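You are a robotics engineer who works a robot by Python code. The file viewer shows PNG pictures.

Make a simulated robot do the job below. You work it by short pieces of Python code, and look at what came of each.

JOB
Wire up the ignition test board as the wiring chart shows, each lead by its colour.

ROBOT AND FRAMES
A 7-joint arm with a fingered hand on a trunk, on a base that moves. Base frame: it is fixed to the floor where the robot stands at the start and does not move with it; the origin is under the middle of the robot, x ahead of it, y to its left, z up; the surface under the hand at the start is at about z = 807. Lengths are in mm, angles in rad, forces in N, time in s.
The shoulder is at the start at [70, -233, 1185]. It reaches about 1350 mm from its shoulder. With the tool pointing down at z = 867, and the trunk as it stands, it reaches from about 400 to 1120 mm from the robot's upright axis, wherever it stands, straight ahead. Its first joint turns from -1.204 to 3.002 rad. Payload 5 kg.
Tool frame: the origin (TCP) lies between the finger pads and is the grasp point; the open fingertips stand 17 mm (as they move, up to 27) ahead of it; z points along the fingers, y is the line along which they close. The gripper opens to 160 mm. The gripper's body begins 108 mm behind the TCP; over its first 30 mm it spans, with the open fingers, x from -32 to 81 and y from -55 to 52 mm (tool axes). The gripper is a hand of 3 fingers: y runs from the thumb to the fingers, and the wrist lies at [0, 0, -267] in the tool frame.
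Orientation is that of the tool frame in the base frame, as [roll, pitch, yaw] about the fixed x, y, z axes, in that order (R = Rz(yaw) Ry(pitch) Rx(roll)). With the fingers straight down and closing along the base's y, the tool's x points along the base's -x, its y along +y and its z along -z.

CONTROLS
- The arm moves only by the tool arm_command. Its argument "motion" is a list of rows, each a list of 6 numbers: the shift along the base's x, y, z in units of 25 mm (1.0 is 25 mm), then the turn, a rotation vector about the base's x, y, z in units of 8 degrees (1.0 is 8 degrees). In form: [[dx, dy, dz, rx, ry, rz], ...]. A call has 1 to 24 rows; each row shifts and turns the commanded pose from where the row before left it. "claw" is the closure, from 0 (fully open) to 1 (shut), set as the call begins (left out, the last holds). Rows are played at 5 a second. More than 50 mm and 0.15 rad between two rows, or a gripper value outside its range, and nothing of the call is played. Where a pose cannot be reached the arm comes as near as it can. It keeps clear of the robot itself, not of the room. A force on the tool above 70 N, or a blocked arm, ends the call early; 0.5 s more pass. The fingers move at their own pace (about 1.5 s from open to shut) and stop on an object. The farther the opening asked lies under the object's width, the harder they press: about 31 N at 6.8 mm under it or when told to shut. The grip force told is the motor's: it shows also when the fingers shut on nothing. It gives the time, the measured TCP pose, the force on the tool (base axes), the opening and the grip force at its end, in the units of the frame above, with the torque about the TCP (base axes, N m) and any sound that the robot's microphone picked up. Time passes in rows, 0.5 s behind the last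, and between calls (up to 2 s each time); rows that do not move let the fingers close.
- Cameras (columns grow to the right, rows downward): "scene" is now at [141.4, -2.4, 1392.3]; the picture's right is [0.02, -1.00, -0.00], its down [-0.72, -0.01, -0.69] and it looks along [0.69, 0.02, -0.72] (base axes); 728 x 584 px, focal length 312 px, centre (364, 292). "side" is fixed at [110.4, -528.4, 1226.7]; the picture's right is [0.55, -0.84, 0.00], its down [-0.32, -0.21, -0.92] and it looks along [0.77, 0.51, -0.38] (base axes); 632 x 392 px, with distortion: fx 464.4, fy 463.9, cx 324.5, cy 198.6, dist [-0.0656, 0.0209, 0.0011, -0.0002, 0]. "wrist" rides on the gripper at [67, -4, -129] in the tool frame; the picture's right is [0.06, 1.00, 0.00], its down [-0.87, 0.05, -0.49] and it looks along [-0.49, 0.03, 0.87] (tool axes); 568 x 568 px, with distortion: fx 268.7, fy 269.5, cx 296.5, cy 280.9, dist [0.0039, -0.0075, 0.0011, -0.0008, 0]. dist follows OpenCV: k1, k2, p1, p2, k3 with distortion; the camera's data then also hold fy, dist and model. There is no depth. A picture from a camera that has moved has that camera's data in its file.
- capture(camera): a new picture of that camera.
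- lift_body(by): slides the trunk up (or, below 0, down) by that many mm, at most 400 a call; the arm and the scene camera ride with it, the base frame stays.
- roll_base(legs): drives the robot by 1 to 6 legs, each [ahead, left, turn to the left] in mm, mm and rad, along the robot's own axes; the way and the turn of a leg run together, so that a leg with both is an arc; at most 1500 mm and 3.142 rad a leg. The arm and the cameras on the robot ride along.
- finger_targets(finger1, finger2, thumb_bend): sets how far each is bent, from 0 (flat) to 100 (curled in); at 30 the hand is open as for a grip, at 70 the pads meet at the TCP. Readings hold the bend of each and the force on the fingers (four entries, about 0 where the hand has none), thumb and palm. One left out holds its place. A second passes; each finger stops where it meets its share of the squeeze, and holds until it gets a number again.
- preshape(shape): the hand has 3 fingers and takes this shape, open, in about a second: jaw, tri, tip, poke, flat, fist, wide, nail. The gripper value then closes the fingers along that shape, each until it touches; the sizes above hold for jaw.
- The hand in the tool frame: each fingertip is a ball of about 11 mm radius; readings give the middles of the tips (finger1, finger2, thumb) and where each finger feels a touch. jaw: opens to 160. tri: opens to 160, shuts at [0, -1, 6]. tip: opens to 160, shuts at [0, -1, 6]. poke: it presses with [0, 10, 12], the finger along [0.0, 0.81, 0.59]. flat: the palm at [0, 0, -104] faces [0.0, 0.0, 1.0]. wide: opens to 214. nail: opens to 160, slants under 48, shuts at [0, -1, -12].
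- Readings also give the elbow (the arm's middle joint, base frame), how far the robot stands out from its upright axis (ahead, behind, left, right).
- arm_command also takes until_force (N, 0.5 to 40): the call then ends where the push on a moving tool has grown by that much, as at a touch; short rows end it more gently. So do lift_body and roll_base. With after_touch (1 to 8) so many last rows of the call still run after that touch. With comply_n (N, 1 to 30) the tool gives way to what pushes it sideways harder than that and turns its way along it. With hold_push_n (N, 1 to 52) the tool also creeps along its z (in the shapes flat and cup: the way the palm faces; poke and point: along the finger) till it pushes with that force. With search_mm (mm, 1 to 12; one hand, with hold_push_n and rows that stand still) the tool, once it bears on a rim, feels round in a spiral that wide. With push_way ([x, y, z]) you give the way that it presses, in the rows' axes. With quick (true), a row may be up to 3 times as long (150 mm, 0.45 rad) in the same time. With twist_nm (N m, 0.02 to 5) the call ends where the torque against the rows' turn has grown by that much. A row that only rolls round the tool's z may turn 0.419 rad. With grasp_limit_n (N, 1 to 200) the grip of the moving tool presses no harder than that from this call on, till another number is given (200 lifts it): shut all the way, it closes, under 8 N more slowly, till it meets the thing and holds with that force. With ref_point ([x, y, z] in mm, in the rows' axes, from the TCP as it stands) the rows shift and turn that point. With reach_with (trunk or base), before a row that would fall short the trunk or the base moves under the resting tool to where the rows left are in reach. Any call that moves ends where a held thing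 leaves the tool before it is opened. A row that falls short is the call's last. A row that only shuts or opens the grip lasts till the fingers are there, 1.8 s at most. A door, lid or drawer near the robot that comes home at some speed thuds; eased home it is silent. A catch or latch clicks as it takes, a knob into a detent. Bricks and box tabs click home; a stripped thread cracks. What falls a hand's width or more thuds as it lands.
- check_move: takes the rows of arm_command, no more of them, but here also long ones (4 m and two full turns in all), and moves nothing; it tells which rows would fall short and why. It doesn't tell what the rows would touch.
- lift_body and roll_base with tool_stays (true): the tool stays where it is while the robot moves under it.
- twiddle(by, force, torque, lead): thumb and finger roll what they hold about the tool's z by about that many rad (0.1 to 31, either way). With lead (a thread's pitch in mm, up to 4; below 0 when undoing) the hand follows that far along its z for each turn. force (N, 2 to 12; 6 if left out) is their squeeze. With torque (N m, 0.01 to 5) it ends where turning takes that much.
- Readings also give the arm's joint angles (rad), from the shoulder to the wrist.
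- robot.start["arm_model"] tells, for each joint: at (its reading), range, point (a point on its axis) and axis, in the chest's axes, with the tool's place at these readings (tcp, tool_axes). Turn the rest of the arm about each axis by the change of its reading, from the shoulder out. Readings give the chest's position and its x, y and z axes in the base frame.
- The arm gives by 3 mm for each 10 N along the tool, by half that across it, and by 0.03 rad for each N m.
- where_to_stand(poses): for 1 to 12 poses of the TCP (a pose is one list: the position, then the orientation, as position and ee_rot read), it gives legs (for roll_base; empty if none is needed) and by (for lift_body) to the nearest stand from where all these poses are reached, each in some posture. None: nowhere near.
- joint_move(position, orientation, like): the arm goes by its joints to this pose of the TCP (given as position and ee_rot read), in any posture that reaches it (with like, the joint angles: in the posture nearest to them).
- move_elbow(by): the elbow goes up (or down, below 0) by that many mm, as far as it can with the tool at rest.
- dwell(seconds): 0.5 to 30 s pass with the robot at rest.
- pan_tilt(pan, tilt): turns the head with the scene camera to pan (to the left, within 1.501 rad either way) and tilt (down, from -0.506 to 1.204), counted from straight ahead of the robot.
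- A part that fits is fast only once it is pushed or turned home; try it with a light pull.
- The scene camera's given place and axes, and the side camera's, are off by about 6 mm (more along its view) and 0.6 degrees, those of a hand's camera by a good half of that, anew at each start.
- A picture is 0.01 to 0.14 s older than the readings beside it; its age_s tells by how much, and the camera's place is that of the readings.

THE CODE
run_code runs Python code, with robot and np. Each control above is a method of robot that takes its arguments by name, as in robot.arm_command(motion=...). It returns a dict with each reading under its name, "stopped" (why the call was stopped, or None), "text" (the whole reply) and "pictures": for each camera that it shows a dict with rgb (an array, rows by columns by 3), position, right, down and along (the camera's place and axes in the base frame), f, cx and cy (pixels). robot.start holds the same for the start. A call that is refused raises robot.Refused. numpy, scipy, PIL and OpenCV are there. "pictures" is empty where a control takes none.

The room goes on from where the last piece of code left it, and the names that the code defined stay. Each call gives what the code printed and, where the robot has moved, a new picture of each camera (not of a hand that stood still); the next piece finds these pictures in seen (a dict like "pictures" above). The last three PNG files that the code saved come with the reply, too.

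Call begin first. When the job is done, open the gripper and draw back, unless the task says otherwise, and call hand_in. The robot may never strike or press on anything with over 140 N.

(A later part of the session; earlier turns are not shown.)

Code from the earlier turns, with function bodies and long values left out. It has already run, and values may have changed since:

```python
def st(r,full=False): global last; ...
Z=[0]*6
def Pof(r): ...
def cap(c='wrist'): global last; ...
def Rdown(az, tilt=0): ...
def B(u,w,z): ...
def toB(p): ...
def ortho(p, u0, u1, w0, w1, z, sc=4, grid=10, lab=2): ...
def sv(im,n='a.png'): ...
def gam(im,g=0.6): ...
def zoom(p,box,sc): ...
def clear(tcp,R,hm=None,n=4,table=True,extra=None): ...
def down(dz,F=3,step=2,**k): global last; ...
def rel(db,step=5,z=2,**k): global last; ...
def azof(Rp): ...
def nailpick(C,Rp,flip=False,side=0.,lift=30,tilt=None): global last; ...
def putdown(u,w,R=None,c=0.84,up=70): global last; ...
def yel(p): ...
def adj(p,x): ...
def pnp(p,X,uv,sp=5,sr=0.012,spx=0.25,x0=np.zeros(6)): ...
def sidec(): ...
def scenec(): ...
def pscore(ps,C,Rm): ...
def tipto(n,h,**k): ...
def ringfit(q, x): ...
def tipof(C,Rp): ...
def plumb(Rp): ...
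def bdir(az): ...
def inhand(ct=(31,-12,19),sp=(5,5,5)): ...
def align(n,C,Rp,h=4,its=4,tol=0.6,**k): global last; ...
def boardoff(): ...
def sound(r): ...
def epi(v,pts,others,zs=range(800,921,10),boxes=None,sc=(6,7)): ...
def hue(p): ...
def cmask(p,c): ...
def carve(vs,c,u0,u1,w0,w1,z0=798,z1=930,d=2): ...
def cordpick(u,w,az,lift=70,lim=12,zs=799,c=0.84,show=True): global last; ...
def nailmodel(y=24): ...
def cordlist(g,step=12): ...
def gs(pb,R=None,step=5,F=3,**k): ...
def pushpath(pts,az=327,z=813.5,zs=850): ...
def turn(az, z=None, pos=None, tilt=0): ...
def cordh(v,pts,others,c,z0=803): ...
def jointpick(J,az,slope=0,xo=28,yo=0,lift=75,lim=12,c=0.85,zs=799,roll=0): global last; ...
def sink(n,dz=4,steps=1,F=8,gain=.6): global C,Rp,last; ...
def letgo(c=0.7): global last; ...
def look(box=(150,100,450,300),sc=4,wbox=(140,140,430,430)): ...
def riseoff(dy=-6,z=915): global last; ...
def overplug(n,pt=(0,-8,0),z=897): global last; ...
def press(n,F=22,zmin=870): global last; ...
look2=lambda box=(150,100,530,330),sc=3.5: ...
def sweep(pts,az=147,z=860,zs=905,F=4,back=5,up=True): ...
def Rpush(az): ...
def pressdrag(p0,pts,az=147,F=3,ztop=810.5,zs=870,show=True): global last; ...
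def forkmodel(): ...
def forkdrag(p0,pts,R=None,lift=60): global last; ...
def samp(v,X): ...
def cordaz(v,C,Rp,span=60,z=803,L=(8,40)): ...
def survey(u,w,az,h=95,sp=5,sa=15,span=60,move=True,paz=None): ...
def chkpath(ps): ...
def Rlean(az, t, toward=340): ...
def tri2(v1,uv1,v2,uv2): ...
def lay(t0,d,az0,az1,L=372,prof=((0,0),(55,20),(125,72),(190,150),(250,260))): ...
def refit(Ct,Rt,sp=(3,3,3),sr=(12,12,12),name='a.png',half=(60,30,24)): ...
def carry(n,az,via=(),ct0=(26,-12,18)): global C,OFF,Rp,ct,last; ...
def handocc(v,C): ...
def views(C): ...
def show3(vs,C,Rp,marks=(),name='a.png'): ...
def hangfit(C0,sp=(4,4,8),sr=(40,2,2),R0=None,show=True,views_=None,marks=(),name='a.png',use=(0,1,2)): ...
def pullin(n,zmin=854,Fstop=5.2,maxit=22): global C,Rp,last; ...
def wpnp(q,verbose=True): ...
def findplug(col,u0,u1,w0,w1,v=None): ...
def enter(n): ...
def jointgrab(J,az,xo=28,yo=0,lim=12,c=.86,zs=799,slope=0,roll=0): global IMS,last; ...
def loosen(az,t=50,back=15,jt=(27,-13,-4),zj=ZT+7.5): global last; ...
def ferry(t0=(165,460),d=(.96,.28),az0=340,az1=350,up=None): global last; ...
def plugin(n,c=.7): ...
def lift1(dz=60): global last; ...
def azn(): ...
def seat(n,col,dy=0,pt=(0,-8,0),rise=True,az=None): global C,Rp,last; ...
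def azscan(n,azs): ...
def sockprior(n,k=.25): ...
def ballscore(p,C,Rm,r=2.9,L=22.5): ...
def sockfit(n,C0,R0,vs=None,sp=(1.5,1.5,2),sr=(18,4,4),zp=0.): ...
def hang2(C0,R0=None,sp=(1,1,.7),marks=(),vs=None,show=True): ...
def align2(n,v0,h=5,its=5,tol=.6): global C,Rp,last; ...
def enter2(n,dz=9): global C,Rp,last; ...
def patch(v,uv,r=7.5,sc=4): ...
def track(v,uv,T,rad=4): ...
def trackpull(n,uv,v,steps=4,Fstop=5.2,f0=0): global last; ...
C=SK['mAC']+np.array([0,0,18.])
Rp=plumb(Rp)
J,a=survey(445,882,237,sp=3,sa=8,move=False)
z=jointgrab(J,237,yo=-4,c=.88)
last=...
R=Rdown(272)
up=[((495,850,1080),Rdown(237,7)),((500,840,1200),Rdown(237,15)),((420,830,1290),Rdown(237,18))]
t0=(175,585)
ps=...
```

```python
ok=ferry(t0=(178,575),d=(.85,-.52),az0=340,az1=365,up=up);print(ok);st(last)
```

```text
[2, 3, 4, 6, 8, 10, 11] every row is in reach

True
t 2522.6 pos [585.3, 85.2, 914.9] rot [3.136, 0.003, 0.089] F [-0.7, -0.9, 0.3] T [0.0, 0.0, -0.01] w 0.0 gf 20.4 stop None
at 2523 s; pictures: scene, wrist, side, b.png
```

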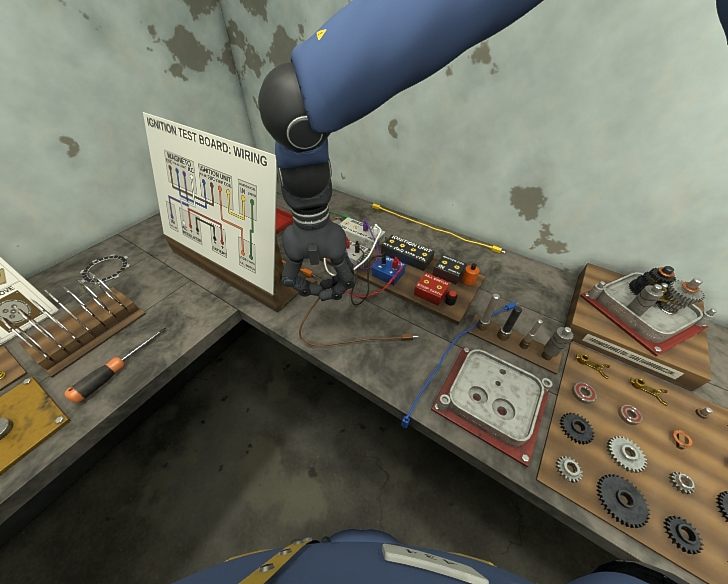

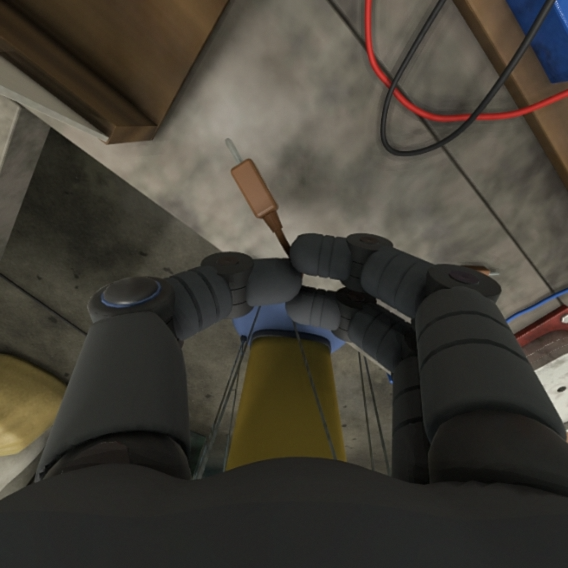

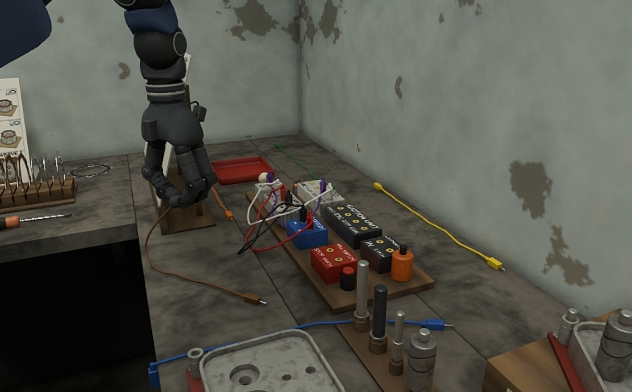

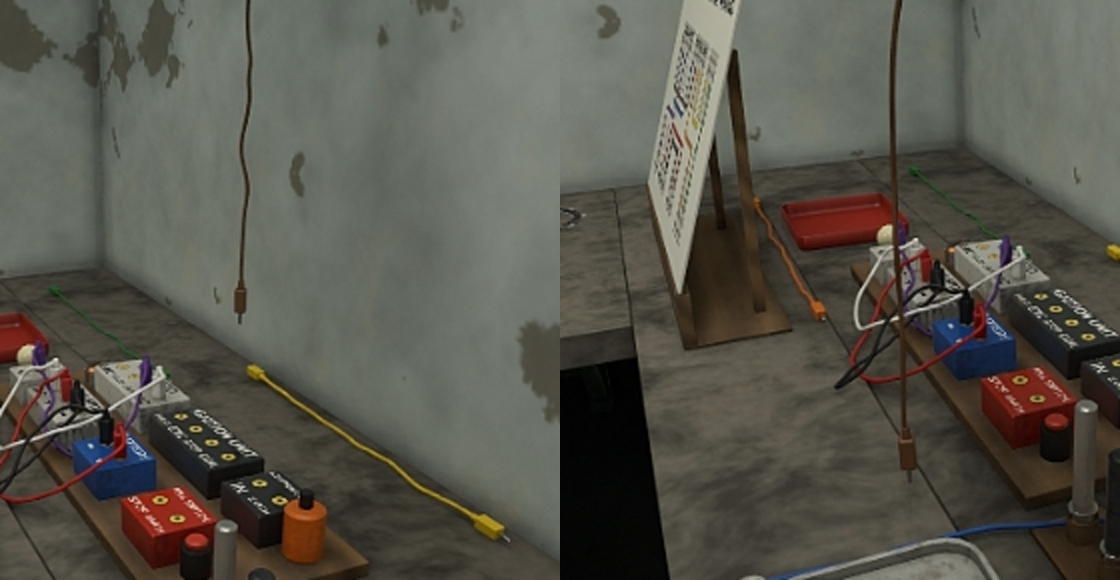

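```python
R=Rdown(358)
print(clear(B(418,470,800),R,nailmodel(30),table=False,n=2))
gs((412,470,860),R,step=5,F=3)
putdown(418,472,R,c=.82,up=12)
sv(gam(zoom(cap(),(170,100,420,400),3),.7),'b.png')
rel((0,0,70),step=6,until_force=2);st(last)
sv(ortho(scenec(),20,620,340,820,803,2),'a.png')
```

```text
[(18.3, 'standf', 'th1'), (24.9, 'chart', 'th1')]
t 2532.8 pos [624.0, 93.5, 800.4] rot [-3.14, 0.001, -0.035] F [-0.5, -0.6, 1.2] T [0.01, 0.0, -0.03] w 0.0 gf 20.1 stop stopped in row 12: the force on the tool changed by as much as was asked; the commanded pose now lies on the row's line, as far along as the tool got
t 2540.2 pos [623.3, 94.4, 880.4] rot [-3.14, -0.001, -0.035] F [-1.5, 0.9, 0.0] T [0.02, 0.01, -0.03] w 27.2 gf 0.0 stop None
at 2540 s; pictures: scene, wrist, side, b.png, a.png
```

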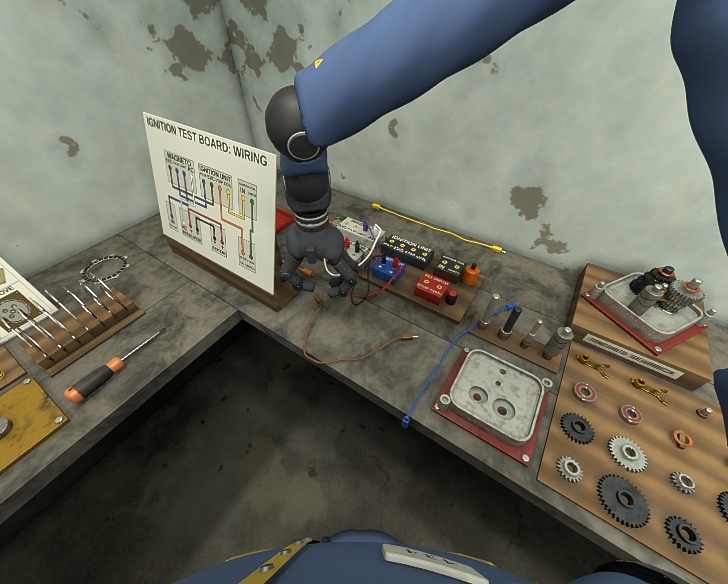

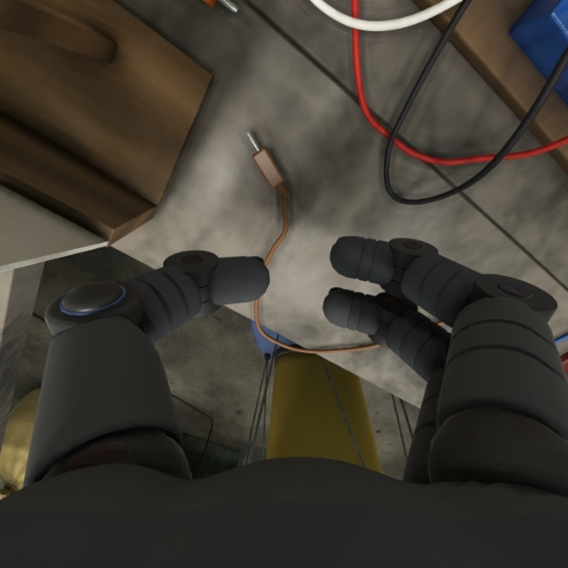

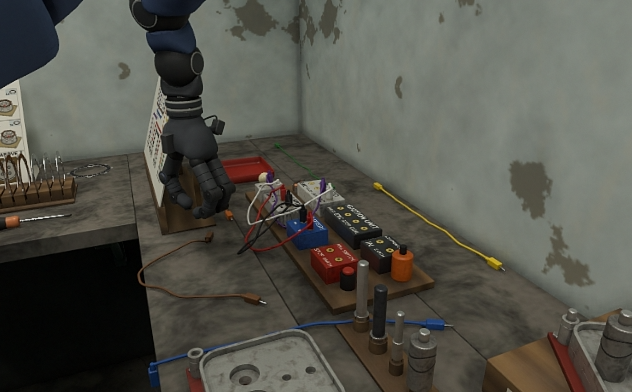

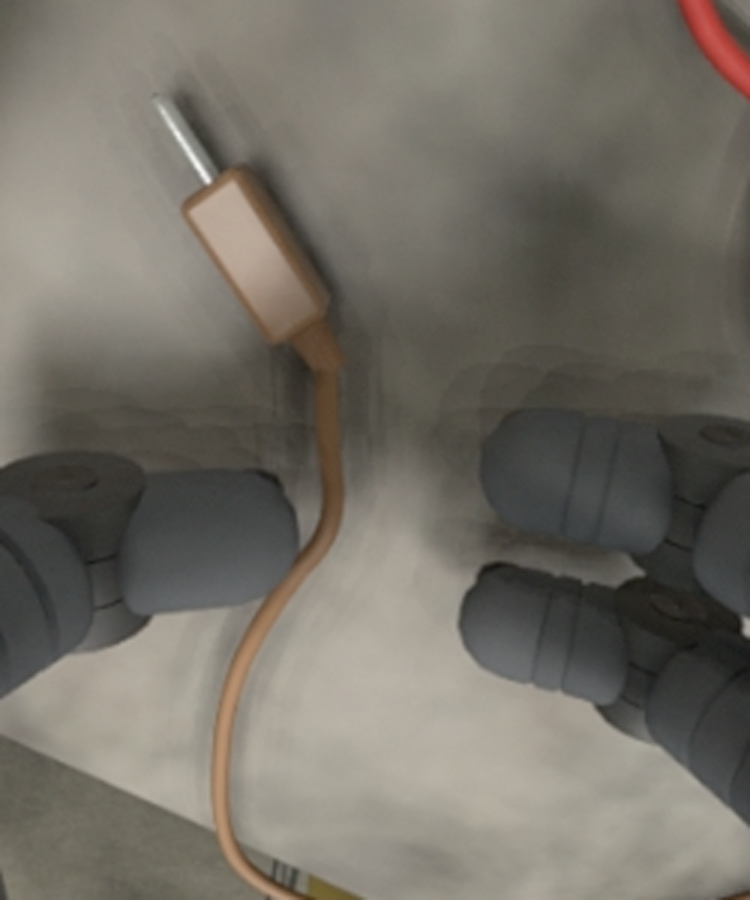

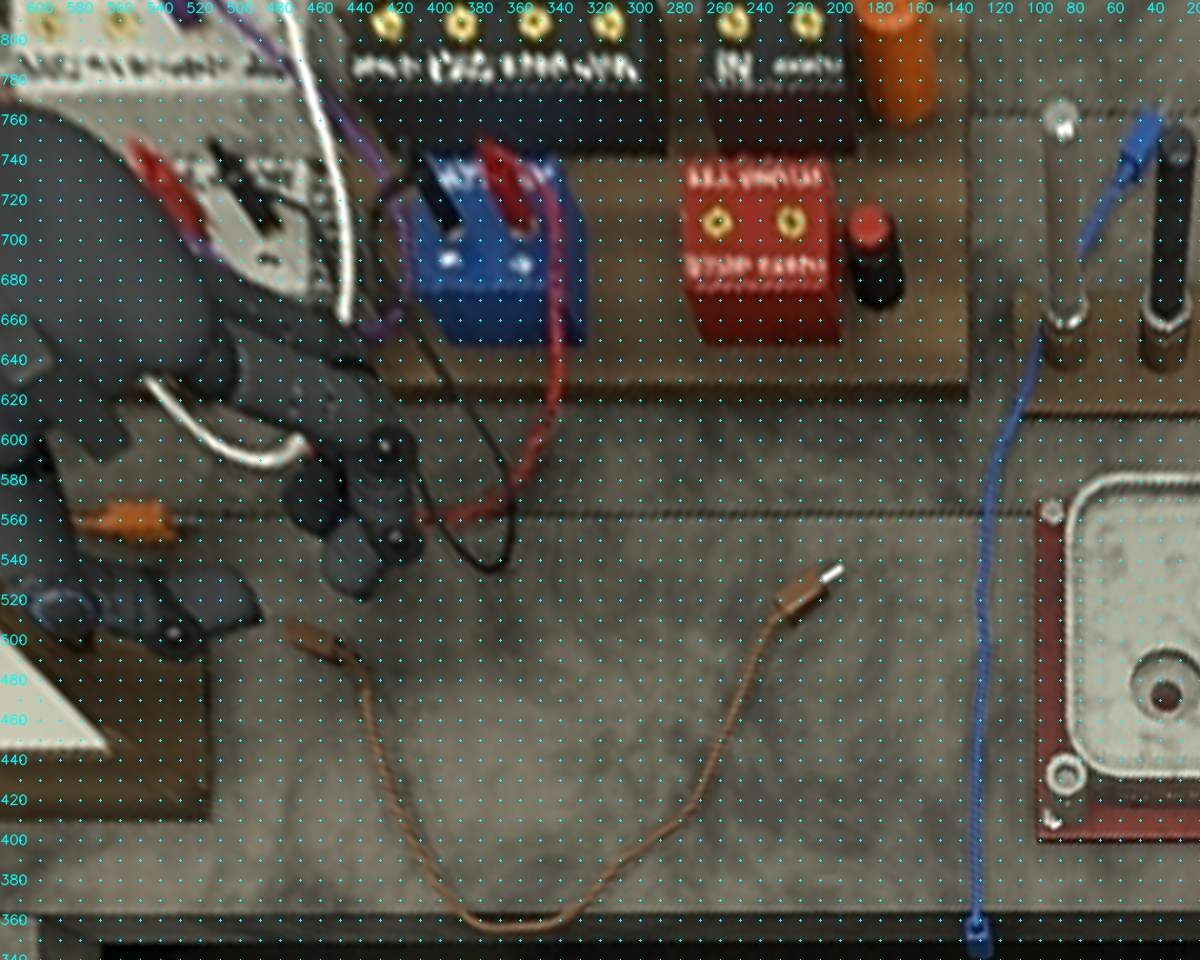

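```python
gs((380,500,990),Rdown(340),step=15,F=4);gs((70,720,990),Rdown(297),step=15,F=4)
last=robot.arm_command(motion=[Z]*4,claw=.84)
print(clear(B(50,742,800),Rdown(297),nailmodel(26),table=False,n=3),clear(B(62,720,894),Rdown(297),nailmodel(26),table=False,n=3))
gs((52,738,900),Rdown(297),step=8,F=3)
J,a=survey(50,742,297,sp=6,sa=15,move=False)
print(toB(C),azof(Rp))
```

```text
[(19.3, 'shbase', 'f2_1'), (27.8, 'base', 'th1'), (30.5, 'coil', 'th1')] [(22.0, 'sh2', 'f2_0'), (29.9, 'sh3', 'f2_1'), (49.9, 'sh1', 'f2_0')]
C [ 49.46 741.46 805.66] az 298.4 pitch 0.2 roll 0.6 tip [ 36.76 764.72 805.58] [5.3, 5.3, 5.3]
J [ 60.23 721.7  805.73] cord az 292.3 score 77
[454.56 756.49 861.35] 122.10405838482147
at 2568 s; pictures: scene, wrist, side, a.png
```

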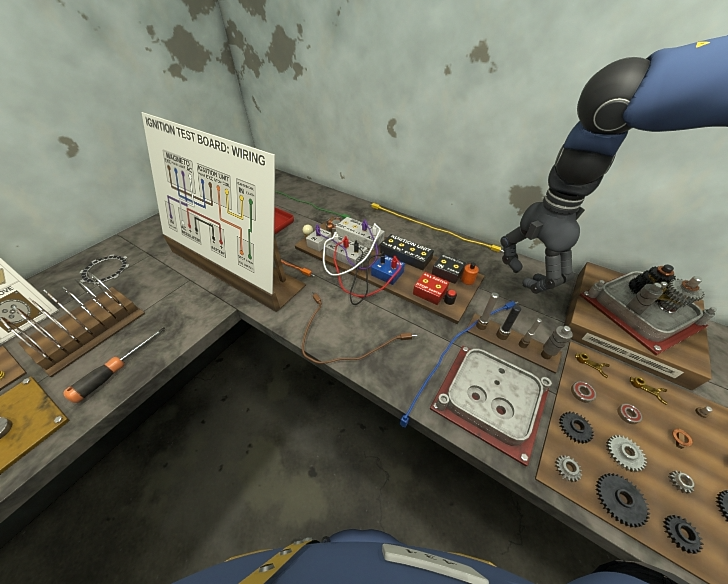

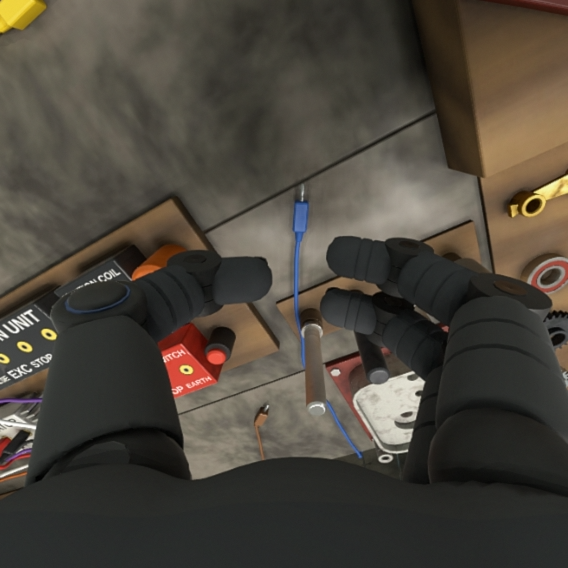

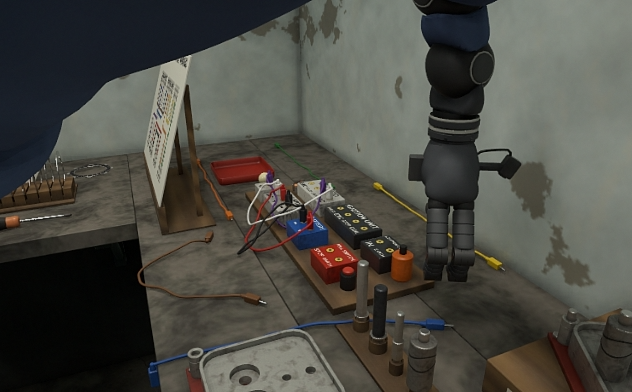

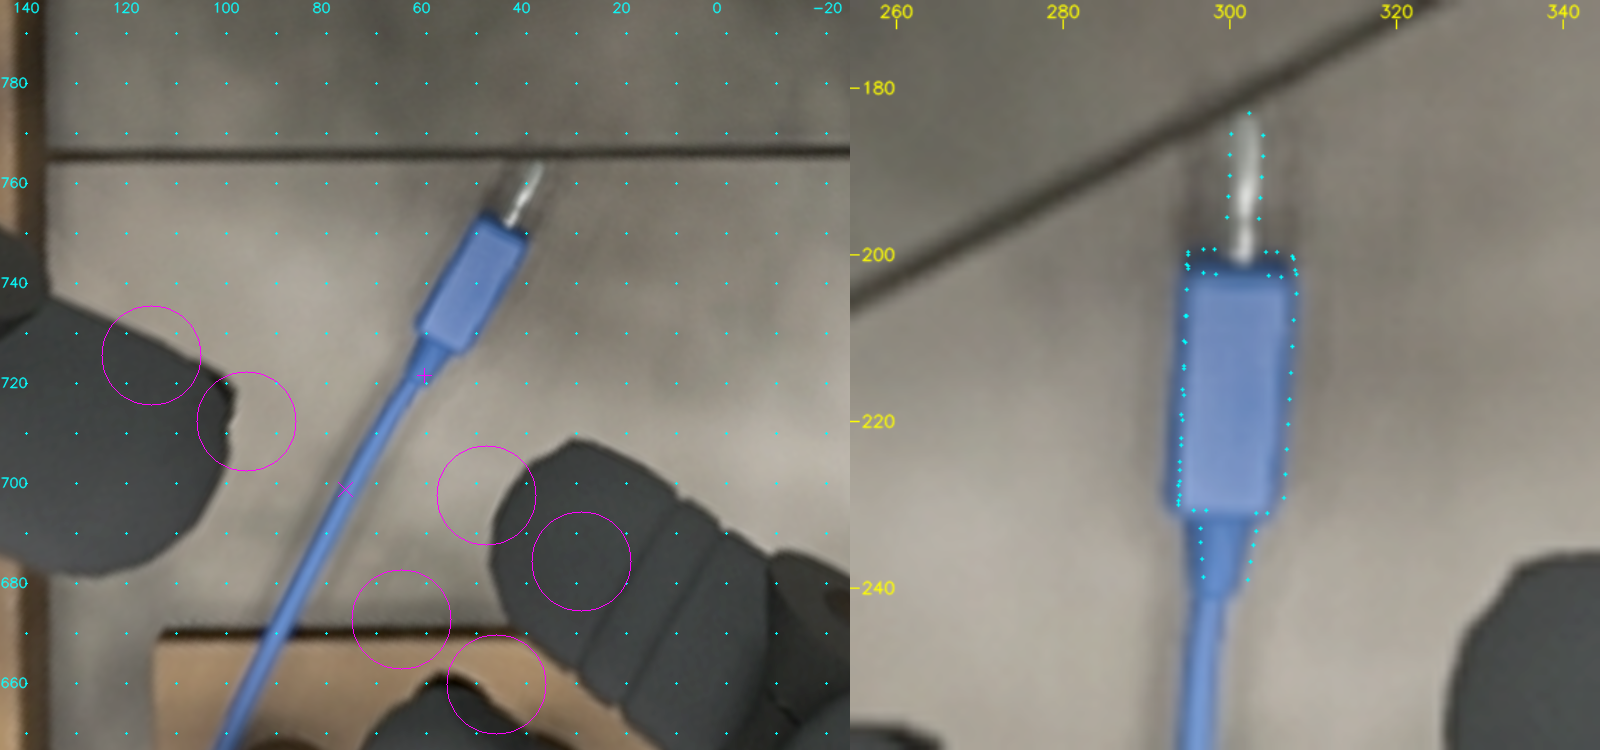

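```python
def Rlie(az):
    a=np.radians(az);x=np.array([np.cos(a),np.sin(a),0]);z=np.array([0,0,1.]);return np.stack([x,np.cross(z,x),z],1)
Cb=B(49.5,741.5,805.7);Rb=Rlie(298.4);print(azof(Rb))
last=robot.arm_command(motion=[Z]*4,claw=.85)
nailpick(Cb,Rb,lift=16)
```

```text
298.4
C [ 50.96 741.46 805.75] az 295.9 pitch 1.1 roll 0.9 tip [ 37.29 764.16 805.25] [4.8, 4.8]
t 2575.8 pos [648.5, -362.9, 798.9] rot [-3.141, 0.001, -1.12] F [-0.6, 0.3, 1.9] T [0.02, 0.05, 0.01] w 23.5 gf 0.0 stop stopped in row 17: the force on the tool changed by as much as was asked; the commanded pose now lies on the row's line, as far along as the tool got
t 2579.9 pos [650.6, -360.2, 811.9] rot [-3.139, 0.001, -1.12] F [-0.4, -0.5, 0.1] T [-0.01, -0.03, 0.03] w 7.1 gf 5.2 stop None
[3.0, 2.5, 0.1, 0.0, 5.8, 0.0] [[14.4, 12.7, -12.1], [-15.1, 13.0, -11.6], [0.1, -17.6, -12.4]]
at 2580 s; pictures: scene, wrist, side, a.png
```

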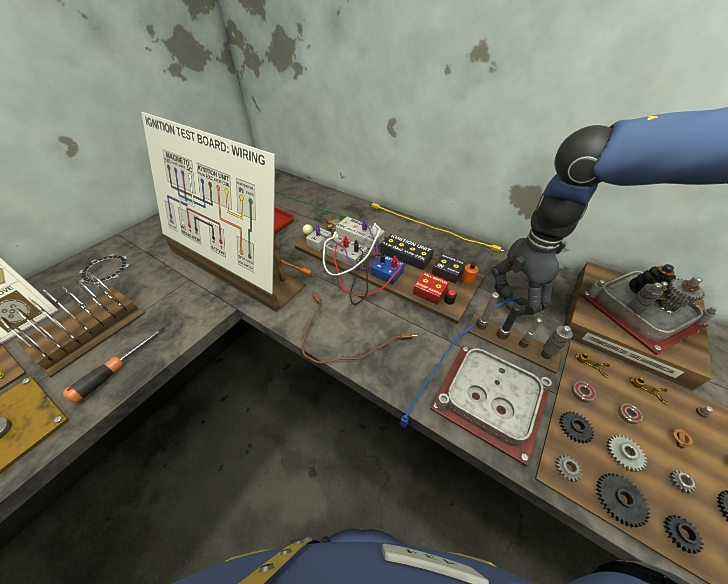

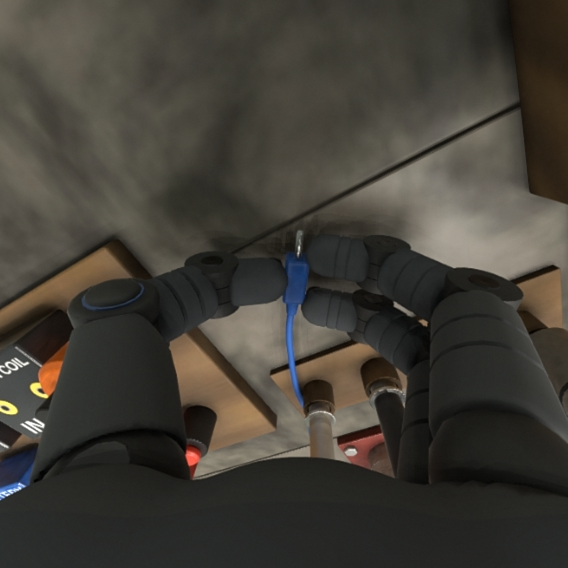

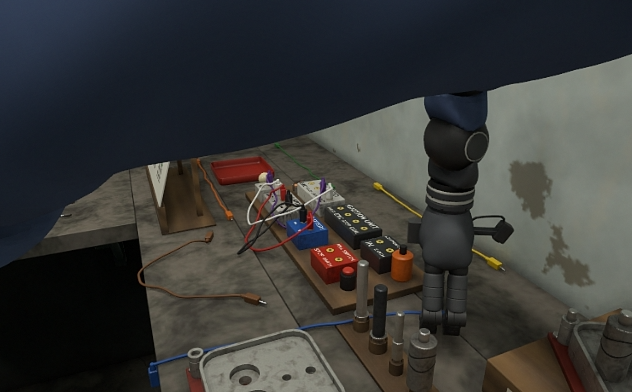

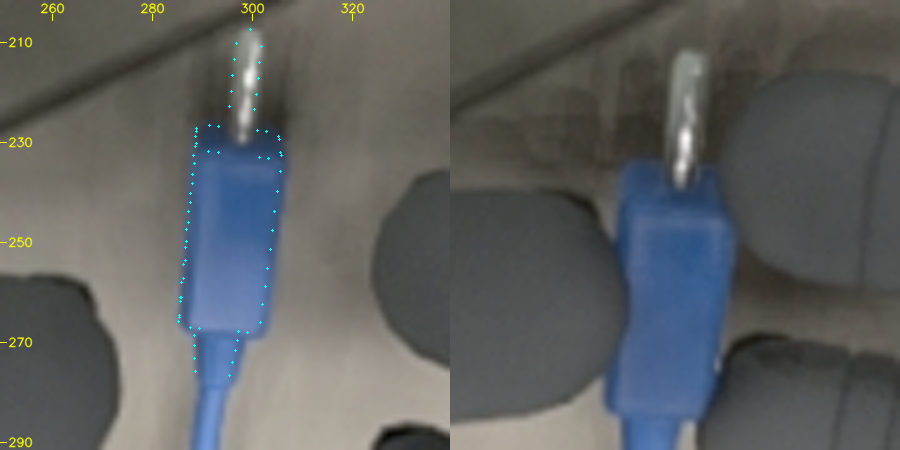

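```python
R=Rdown(300)
for p in ((70,765,825),(85,810,825),(80,850,825)): print(clear(B(*p),R,nailmodel(16),table=False,n=2))
ims=[]
for p in ((68,762,825),(80,790,825),(84,820,825)):
    ok=gs(p,R,step=3,F=2.5);print(ok,toB(np.array(last['force'])),last['finger forces'])
    ims.append(zoom(cap('scene'),(370,280,540,450),3))
    if not ok:break
sv(np.hstack(ims),'b.png')
```

```text
[(26.1, 'coil', 'th1'), (27.1, 'base', 'th0')]
[(25.4, 'base', 'th0'), (53.4, 'coil', 'th1')]
[(24.6, 'wall', 'cam0'), (59.4, 'base', 'th0')]
True [-0.25  0.16  0.2 ] [2.7, 2.5, 0.1, 0.1, 5.1, 0.0]
True [-0.64 -0.06 -0.7 ] [2.9, 2.3, 0.0, 0.0, 5.0, 0.0]
True [ 0.75 -0.49  1.  ] [2.8, 2.3, 0.0, 0.1, 5.2, 0.1]
at 2589 s; pictures: scene, wrist, side, b.png
```

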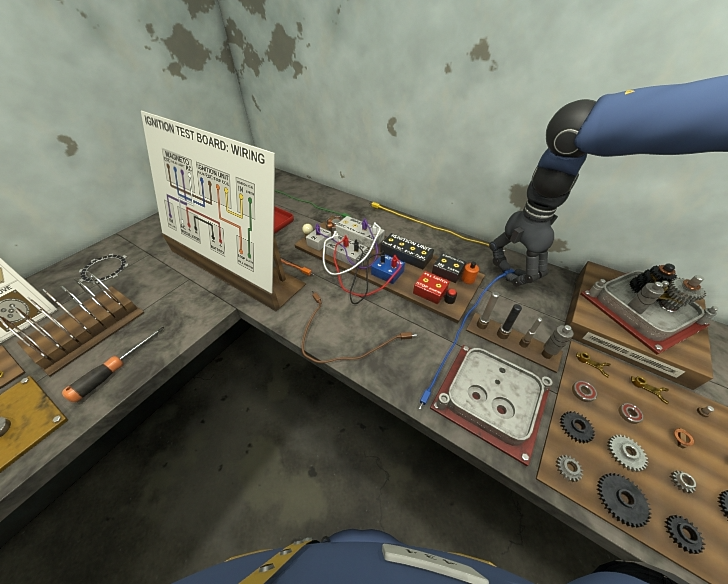

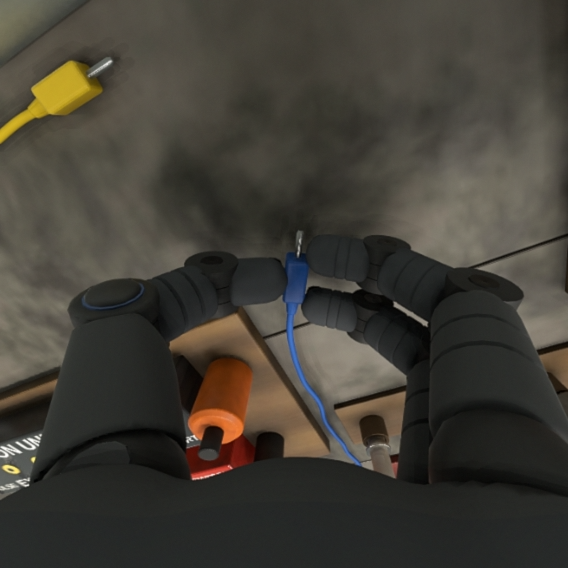

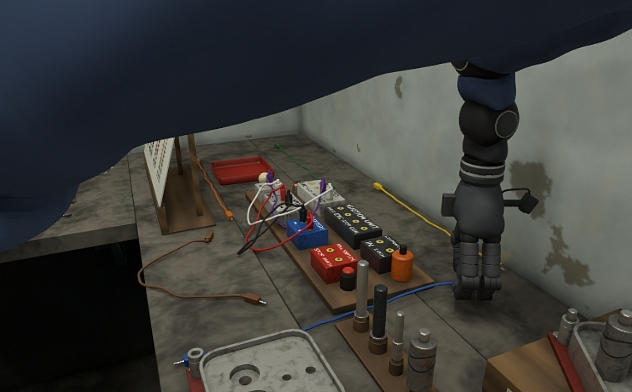

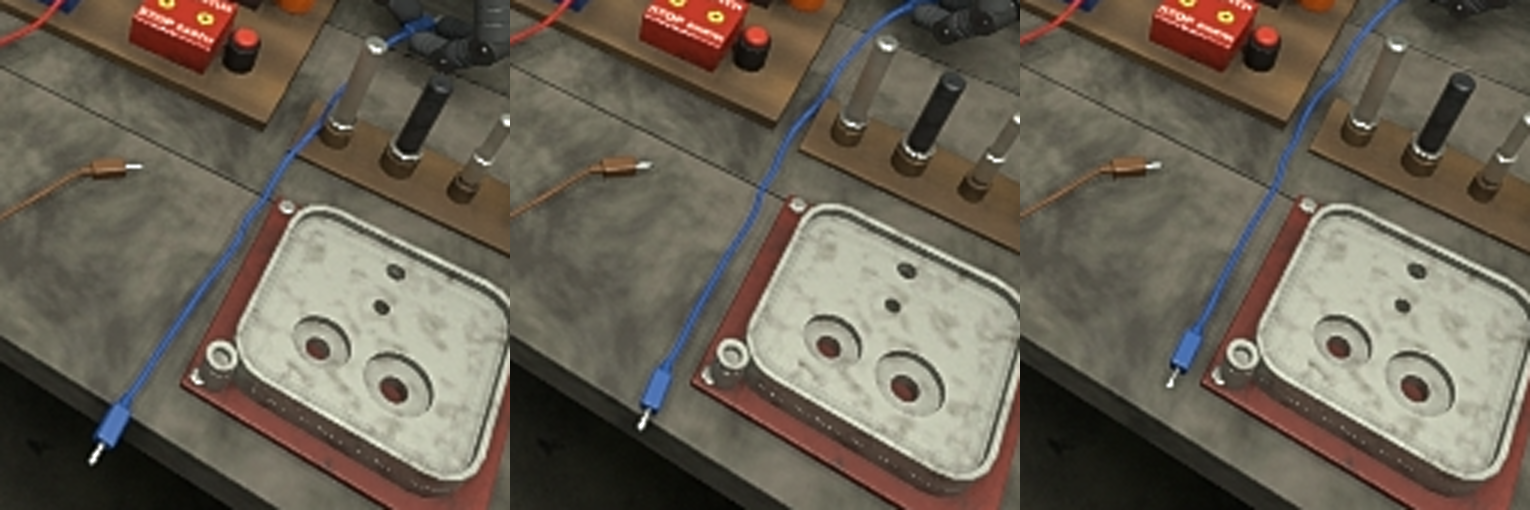

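```python
R=Rdown(295)
print(clear(B(64,848,800),R,nailmodel(26),table=False,n=3),clear(B(90,805,800),R,nailmodel(24),table=False,n=3))
gs((66,846,822),R,step=3,F=2.5)
putdown(64,848,R,c=.84,up=70)
gs((80,825,895),R,step=6,F=3)
J,a=survey(64,848,295,sp=5,sa=15,move=False)
```

```text
[(29.3, 'wall', 'cam0'), (54.8, 'sample', 'f1_1'), (64.9, 'base', 'th0')] [(14.6, 'base', 'th0'), (51.9, 'coil', 'th2'), (53.2, 'coilb', 'th1')]
t 2597.9 pos [744.0, -408.9, 798.4] rot [3.14, -0.004, -1.129] F [0.6, -0.2, 1.7] T [0.02, 0.0, 0.02] w 3.4 gf 7.0 stop stopped in row 12: the force on the tool changed by as much as was asked; the commanded pose now lies on the row's line, as far along as the tool got
C [ 87.07 838.11 805.67] az 297.9 pitch 0.4 roll 4.0 tip [ 74.18 861.26 805.5 ] [5.19, 5.15, 5.08]
J [ 98.02 818.45 805.81] cord az 298.4 score 79
at 2606 s; pictures: scene, wrist, side, a.png
```

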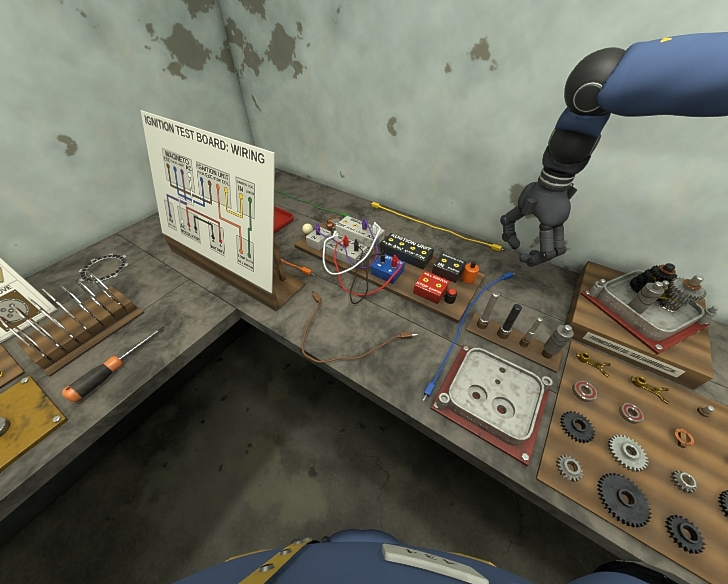

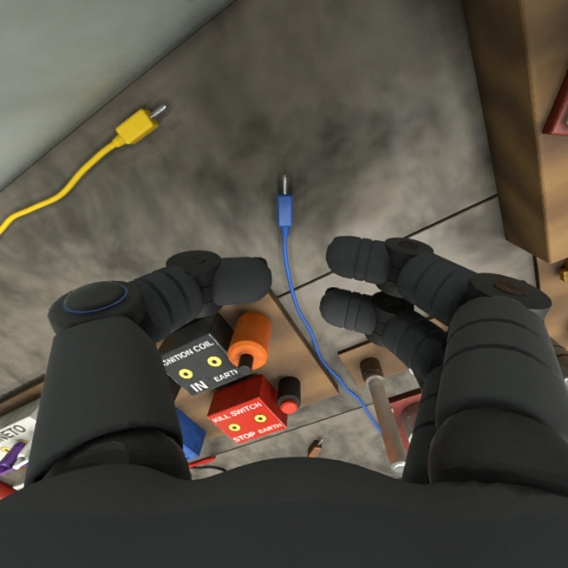

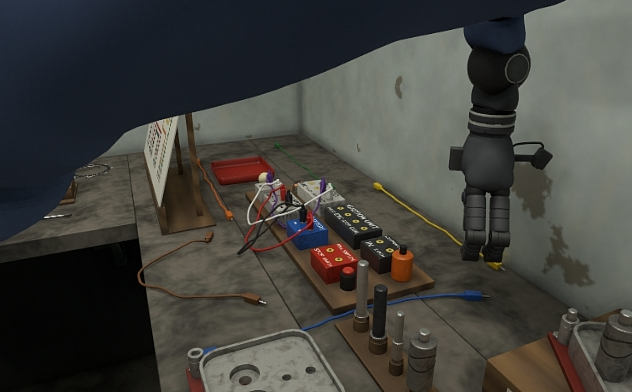

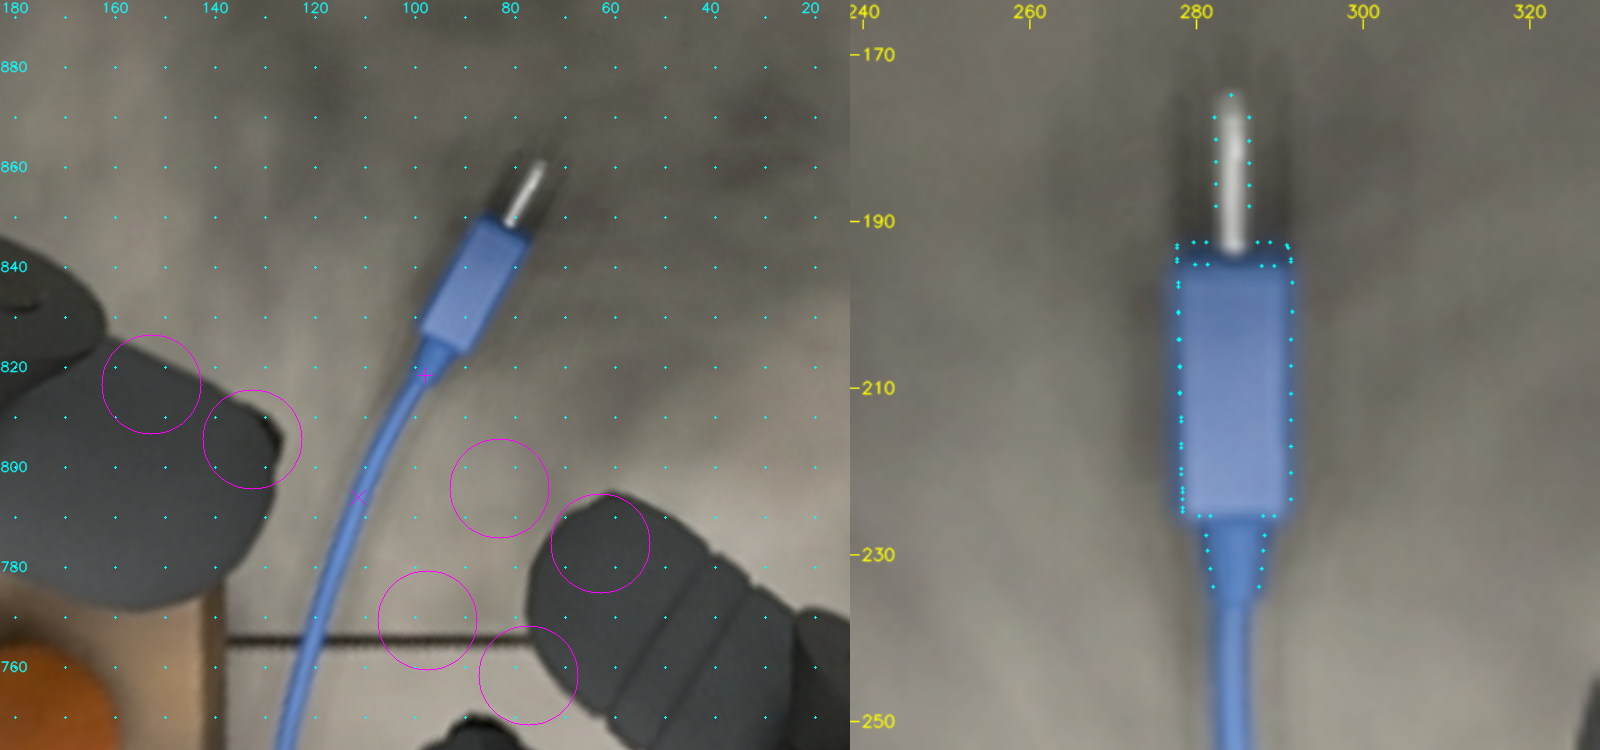

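```python
last=robot.arm_command(motion=[Z]*3,claw=.85)
nailpick(B(87,838,805.7),Rlie(298),lift=12)
R=Rdown(285);print(clear(B(68,872,800),R,nailmodel(26),table=False,n=2))
gs((68,872,812),R,step=3,F=2.5);st(last);print(last['finger forces'],last['fingertips'])
im=gam(zoom(cap(),(220,200,380,360),4),.7)
down(16,2.5,1);rel((0,0,1));print(toB(Pof(last)))
im2=gam(zoom(cap(),(220,200,380,360),4),.7)
last=robot.arm_command(motion=[Z]*6,claw=.85)
im3=gam(zoom(cap(),(220,200,380,360),4),.7);sv(np.hstack([im,im2,im3]),'b.png')
```

```text
C [ 87.29 838.71 805.64] az 299.0 pitch 0.5 roll 2.1 tip [ 74.85 862.11 805.41] [4.91, 4.91]
t 2614.3 pos [751.7, -383.4, 797.9] rot [3.139, 0.0, -1.062] F [0.1, -0.1, 1.3] T [0.0, -0.02, -0.01] w 23.9 gf 0.1 stop stopped in row 17: the force on the tool changed by as much as was asked; the commanded pose now lies on the row's line, as far along as the tool got
t 2618.3 pos [751.9, -383.9, 809.1] rot [3.139, 0.0, -1.062] F [-0.5, 0.4, -0.2] T [0.0, -0.01, -0.01] w 7.4 gf 5.5 stop None
[2.3, 2.4, 0.0, 0.1, 5.0, 0.0] [[14.8, 13.3, -11.8], [-14.8, 13.1, -12.0], [-0.2, -18.1, -14.8]]
[(12.3, 'wall', 'cam0'), (63.3, 'sample', 'f1_1')]
t 2621.7 pos [769.1, -416.1, 810.7] rot [3.14, 0.002, -1.31] F [0.8, -0.7, -0.5] T [0.01, 0.01, -0.01] w 7.4 gf 5.5 stop None
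[1.8, 3.0, 0.0, 0.0, 4.9, 0.0] [[14.8, 13.3, -11.8], [-15.1, 12.4, -12.1], [-0.2, -18.1, -14.8]]
t 2625.4 pos [768.2, -415.8, 797.9] rot [3.14, 0.002, -1.31] F [-0.1, -0.9, 0.1] T [0.01, -0.01, 0.03] w 7.3 gf 6.7 stop stopped in row 16: the force on the tool changed by as much as was asked; the commanded pose now lies on the row's line, as far along as the tool got
[ 70.02 870.75 798.  ]
at 2628 s; pictures: scene, wrist, side, a.png, b.png
```

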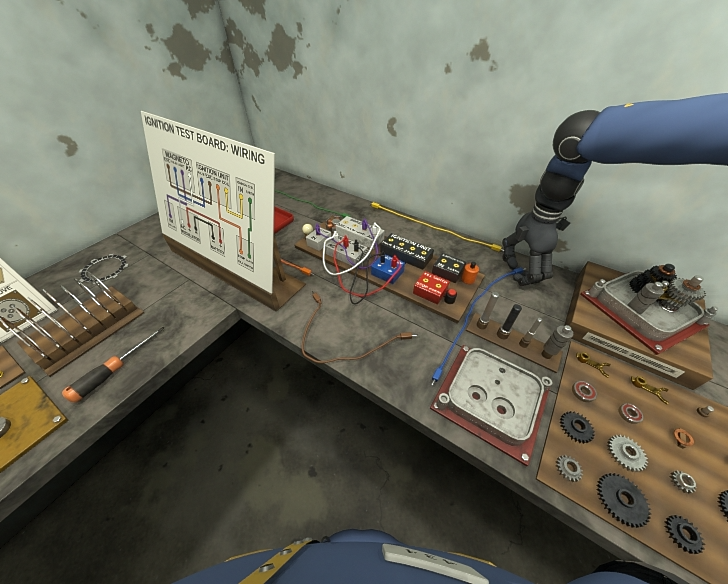

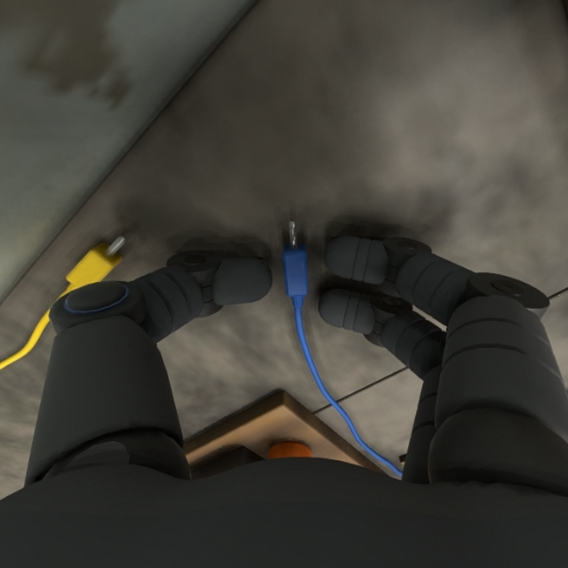

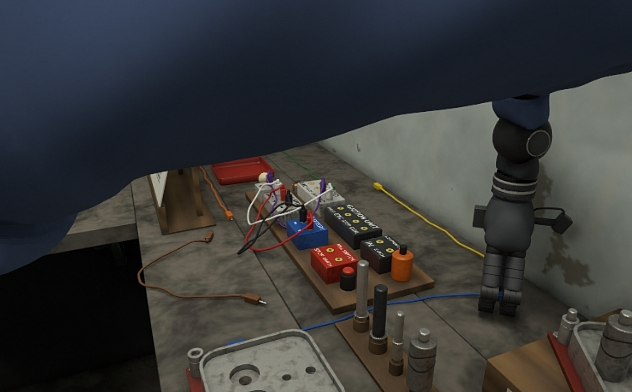

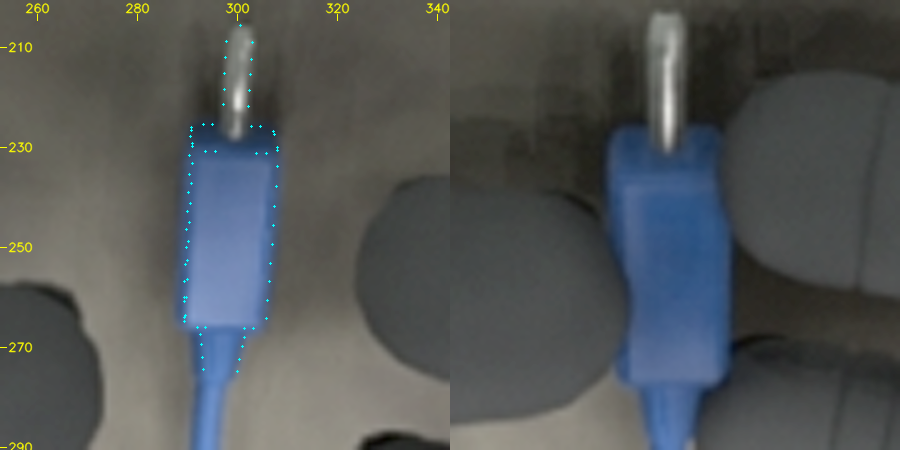

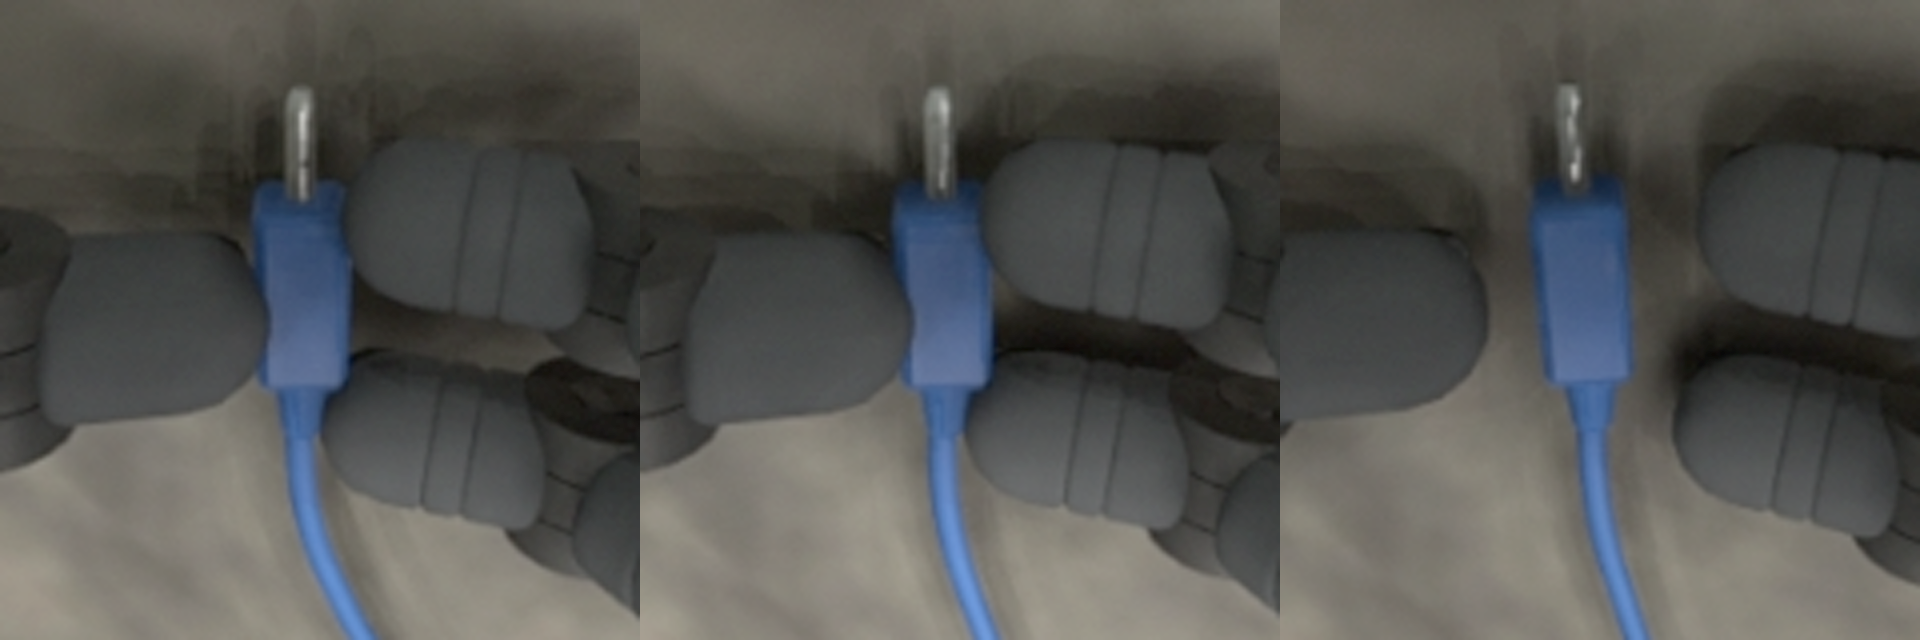

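```python
rel((0,0,30),step=6,until_force=3);gs((88,848,890),Rdown(292),step=8,F=3)
J,a=survey(70,871,292,sp=5,sa=15,move=False)
for az in (a-5,a,a+5):
    R=Rdown(az);print(az,clear(B(J[0],J[1],804)-R@np.array([28,0,-5.])+[0,0,2],R,nailmodel(22),table=False,n=2))
```

```text
C [ 68.89 874.5  805.57] az 292.7 pitch 0.6 roll 0.9 tip [ 53.98 896.41 805.3 ] [5.32, 5.32, 5.32]
J [ 81.56 855.9  805.81] cord az 292.5 score 75
287.5467018806681 [(35.0, 'base', 'f2_0'), (48.1, 'wall', 'cam0')]
292.5467018806681 [(36.5, 'base', 'th0'), (46.1, 'wall', 'cam0')]
297.5467018806681 [(34.3, 'base', 'th0'), (44.4, 'wall', 'cam0')]
at 2634 s; pictures: scene, wrist, side, a.png
```

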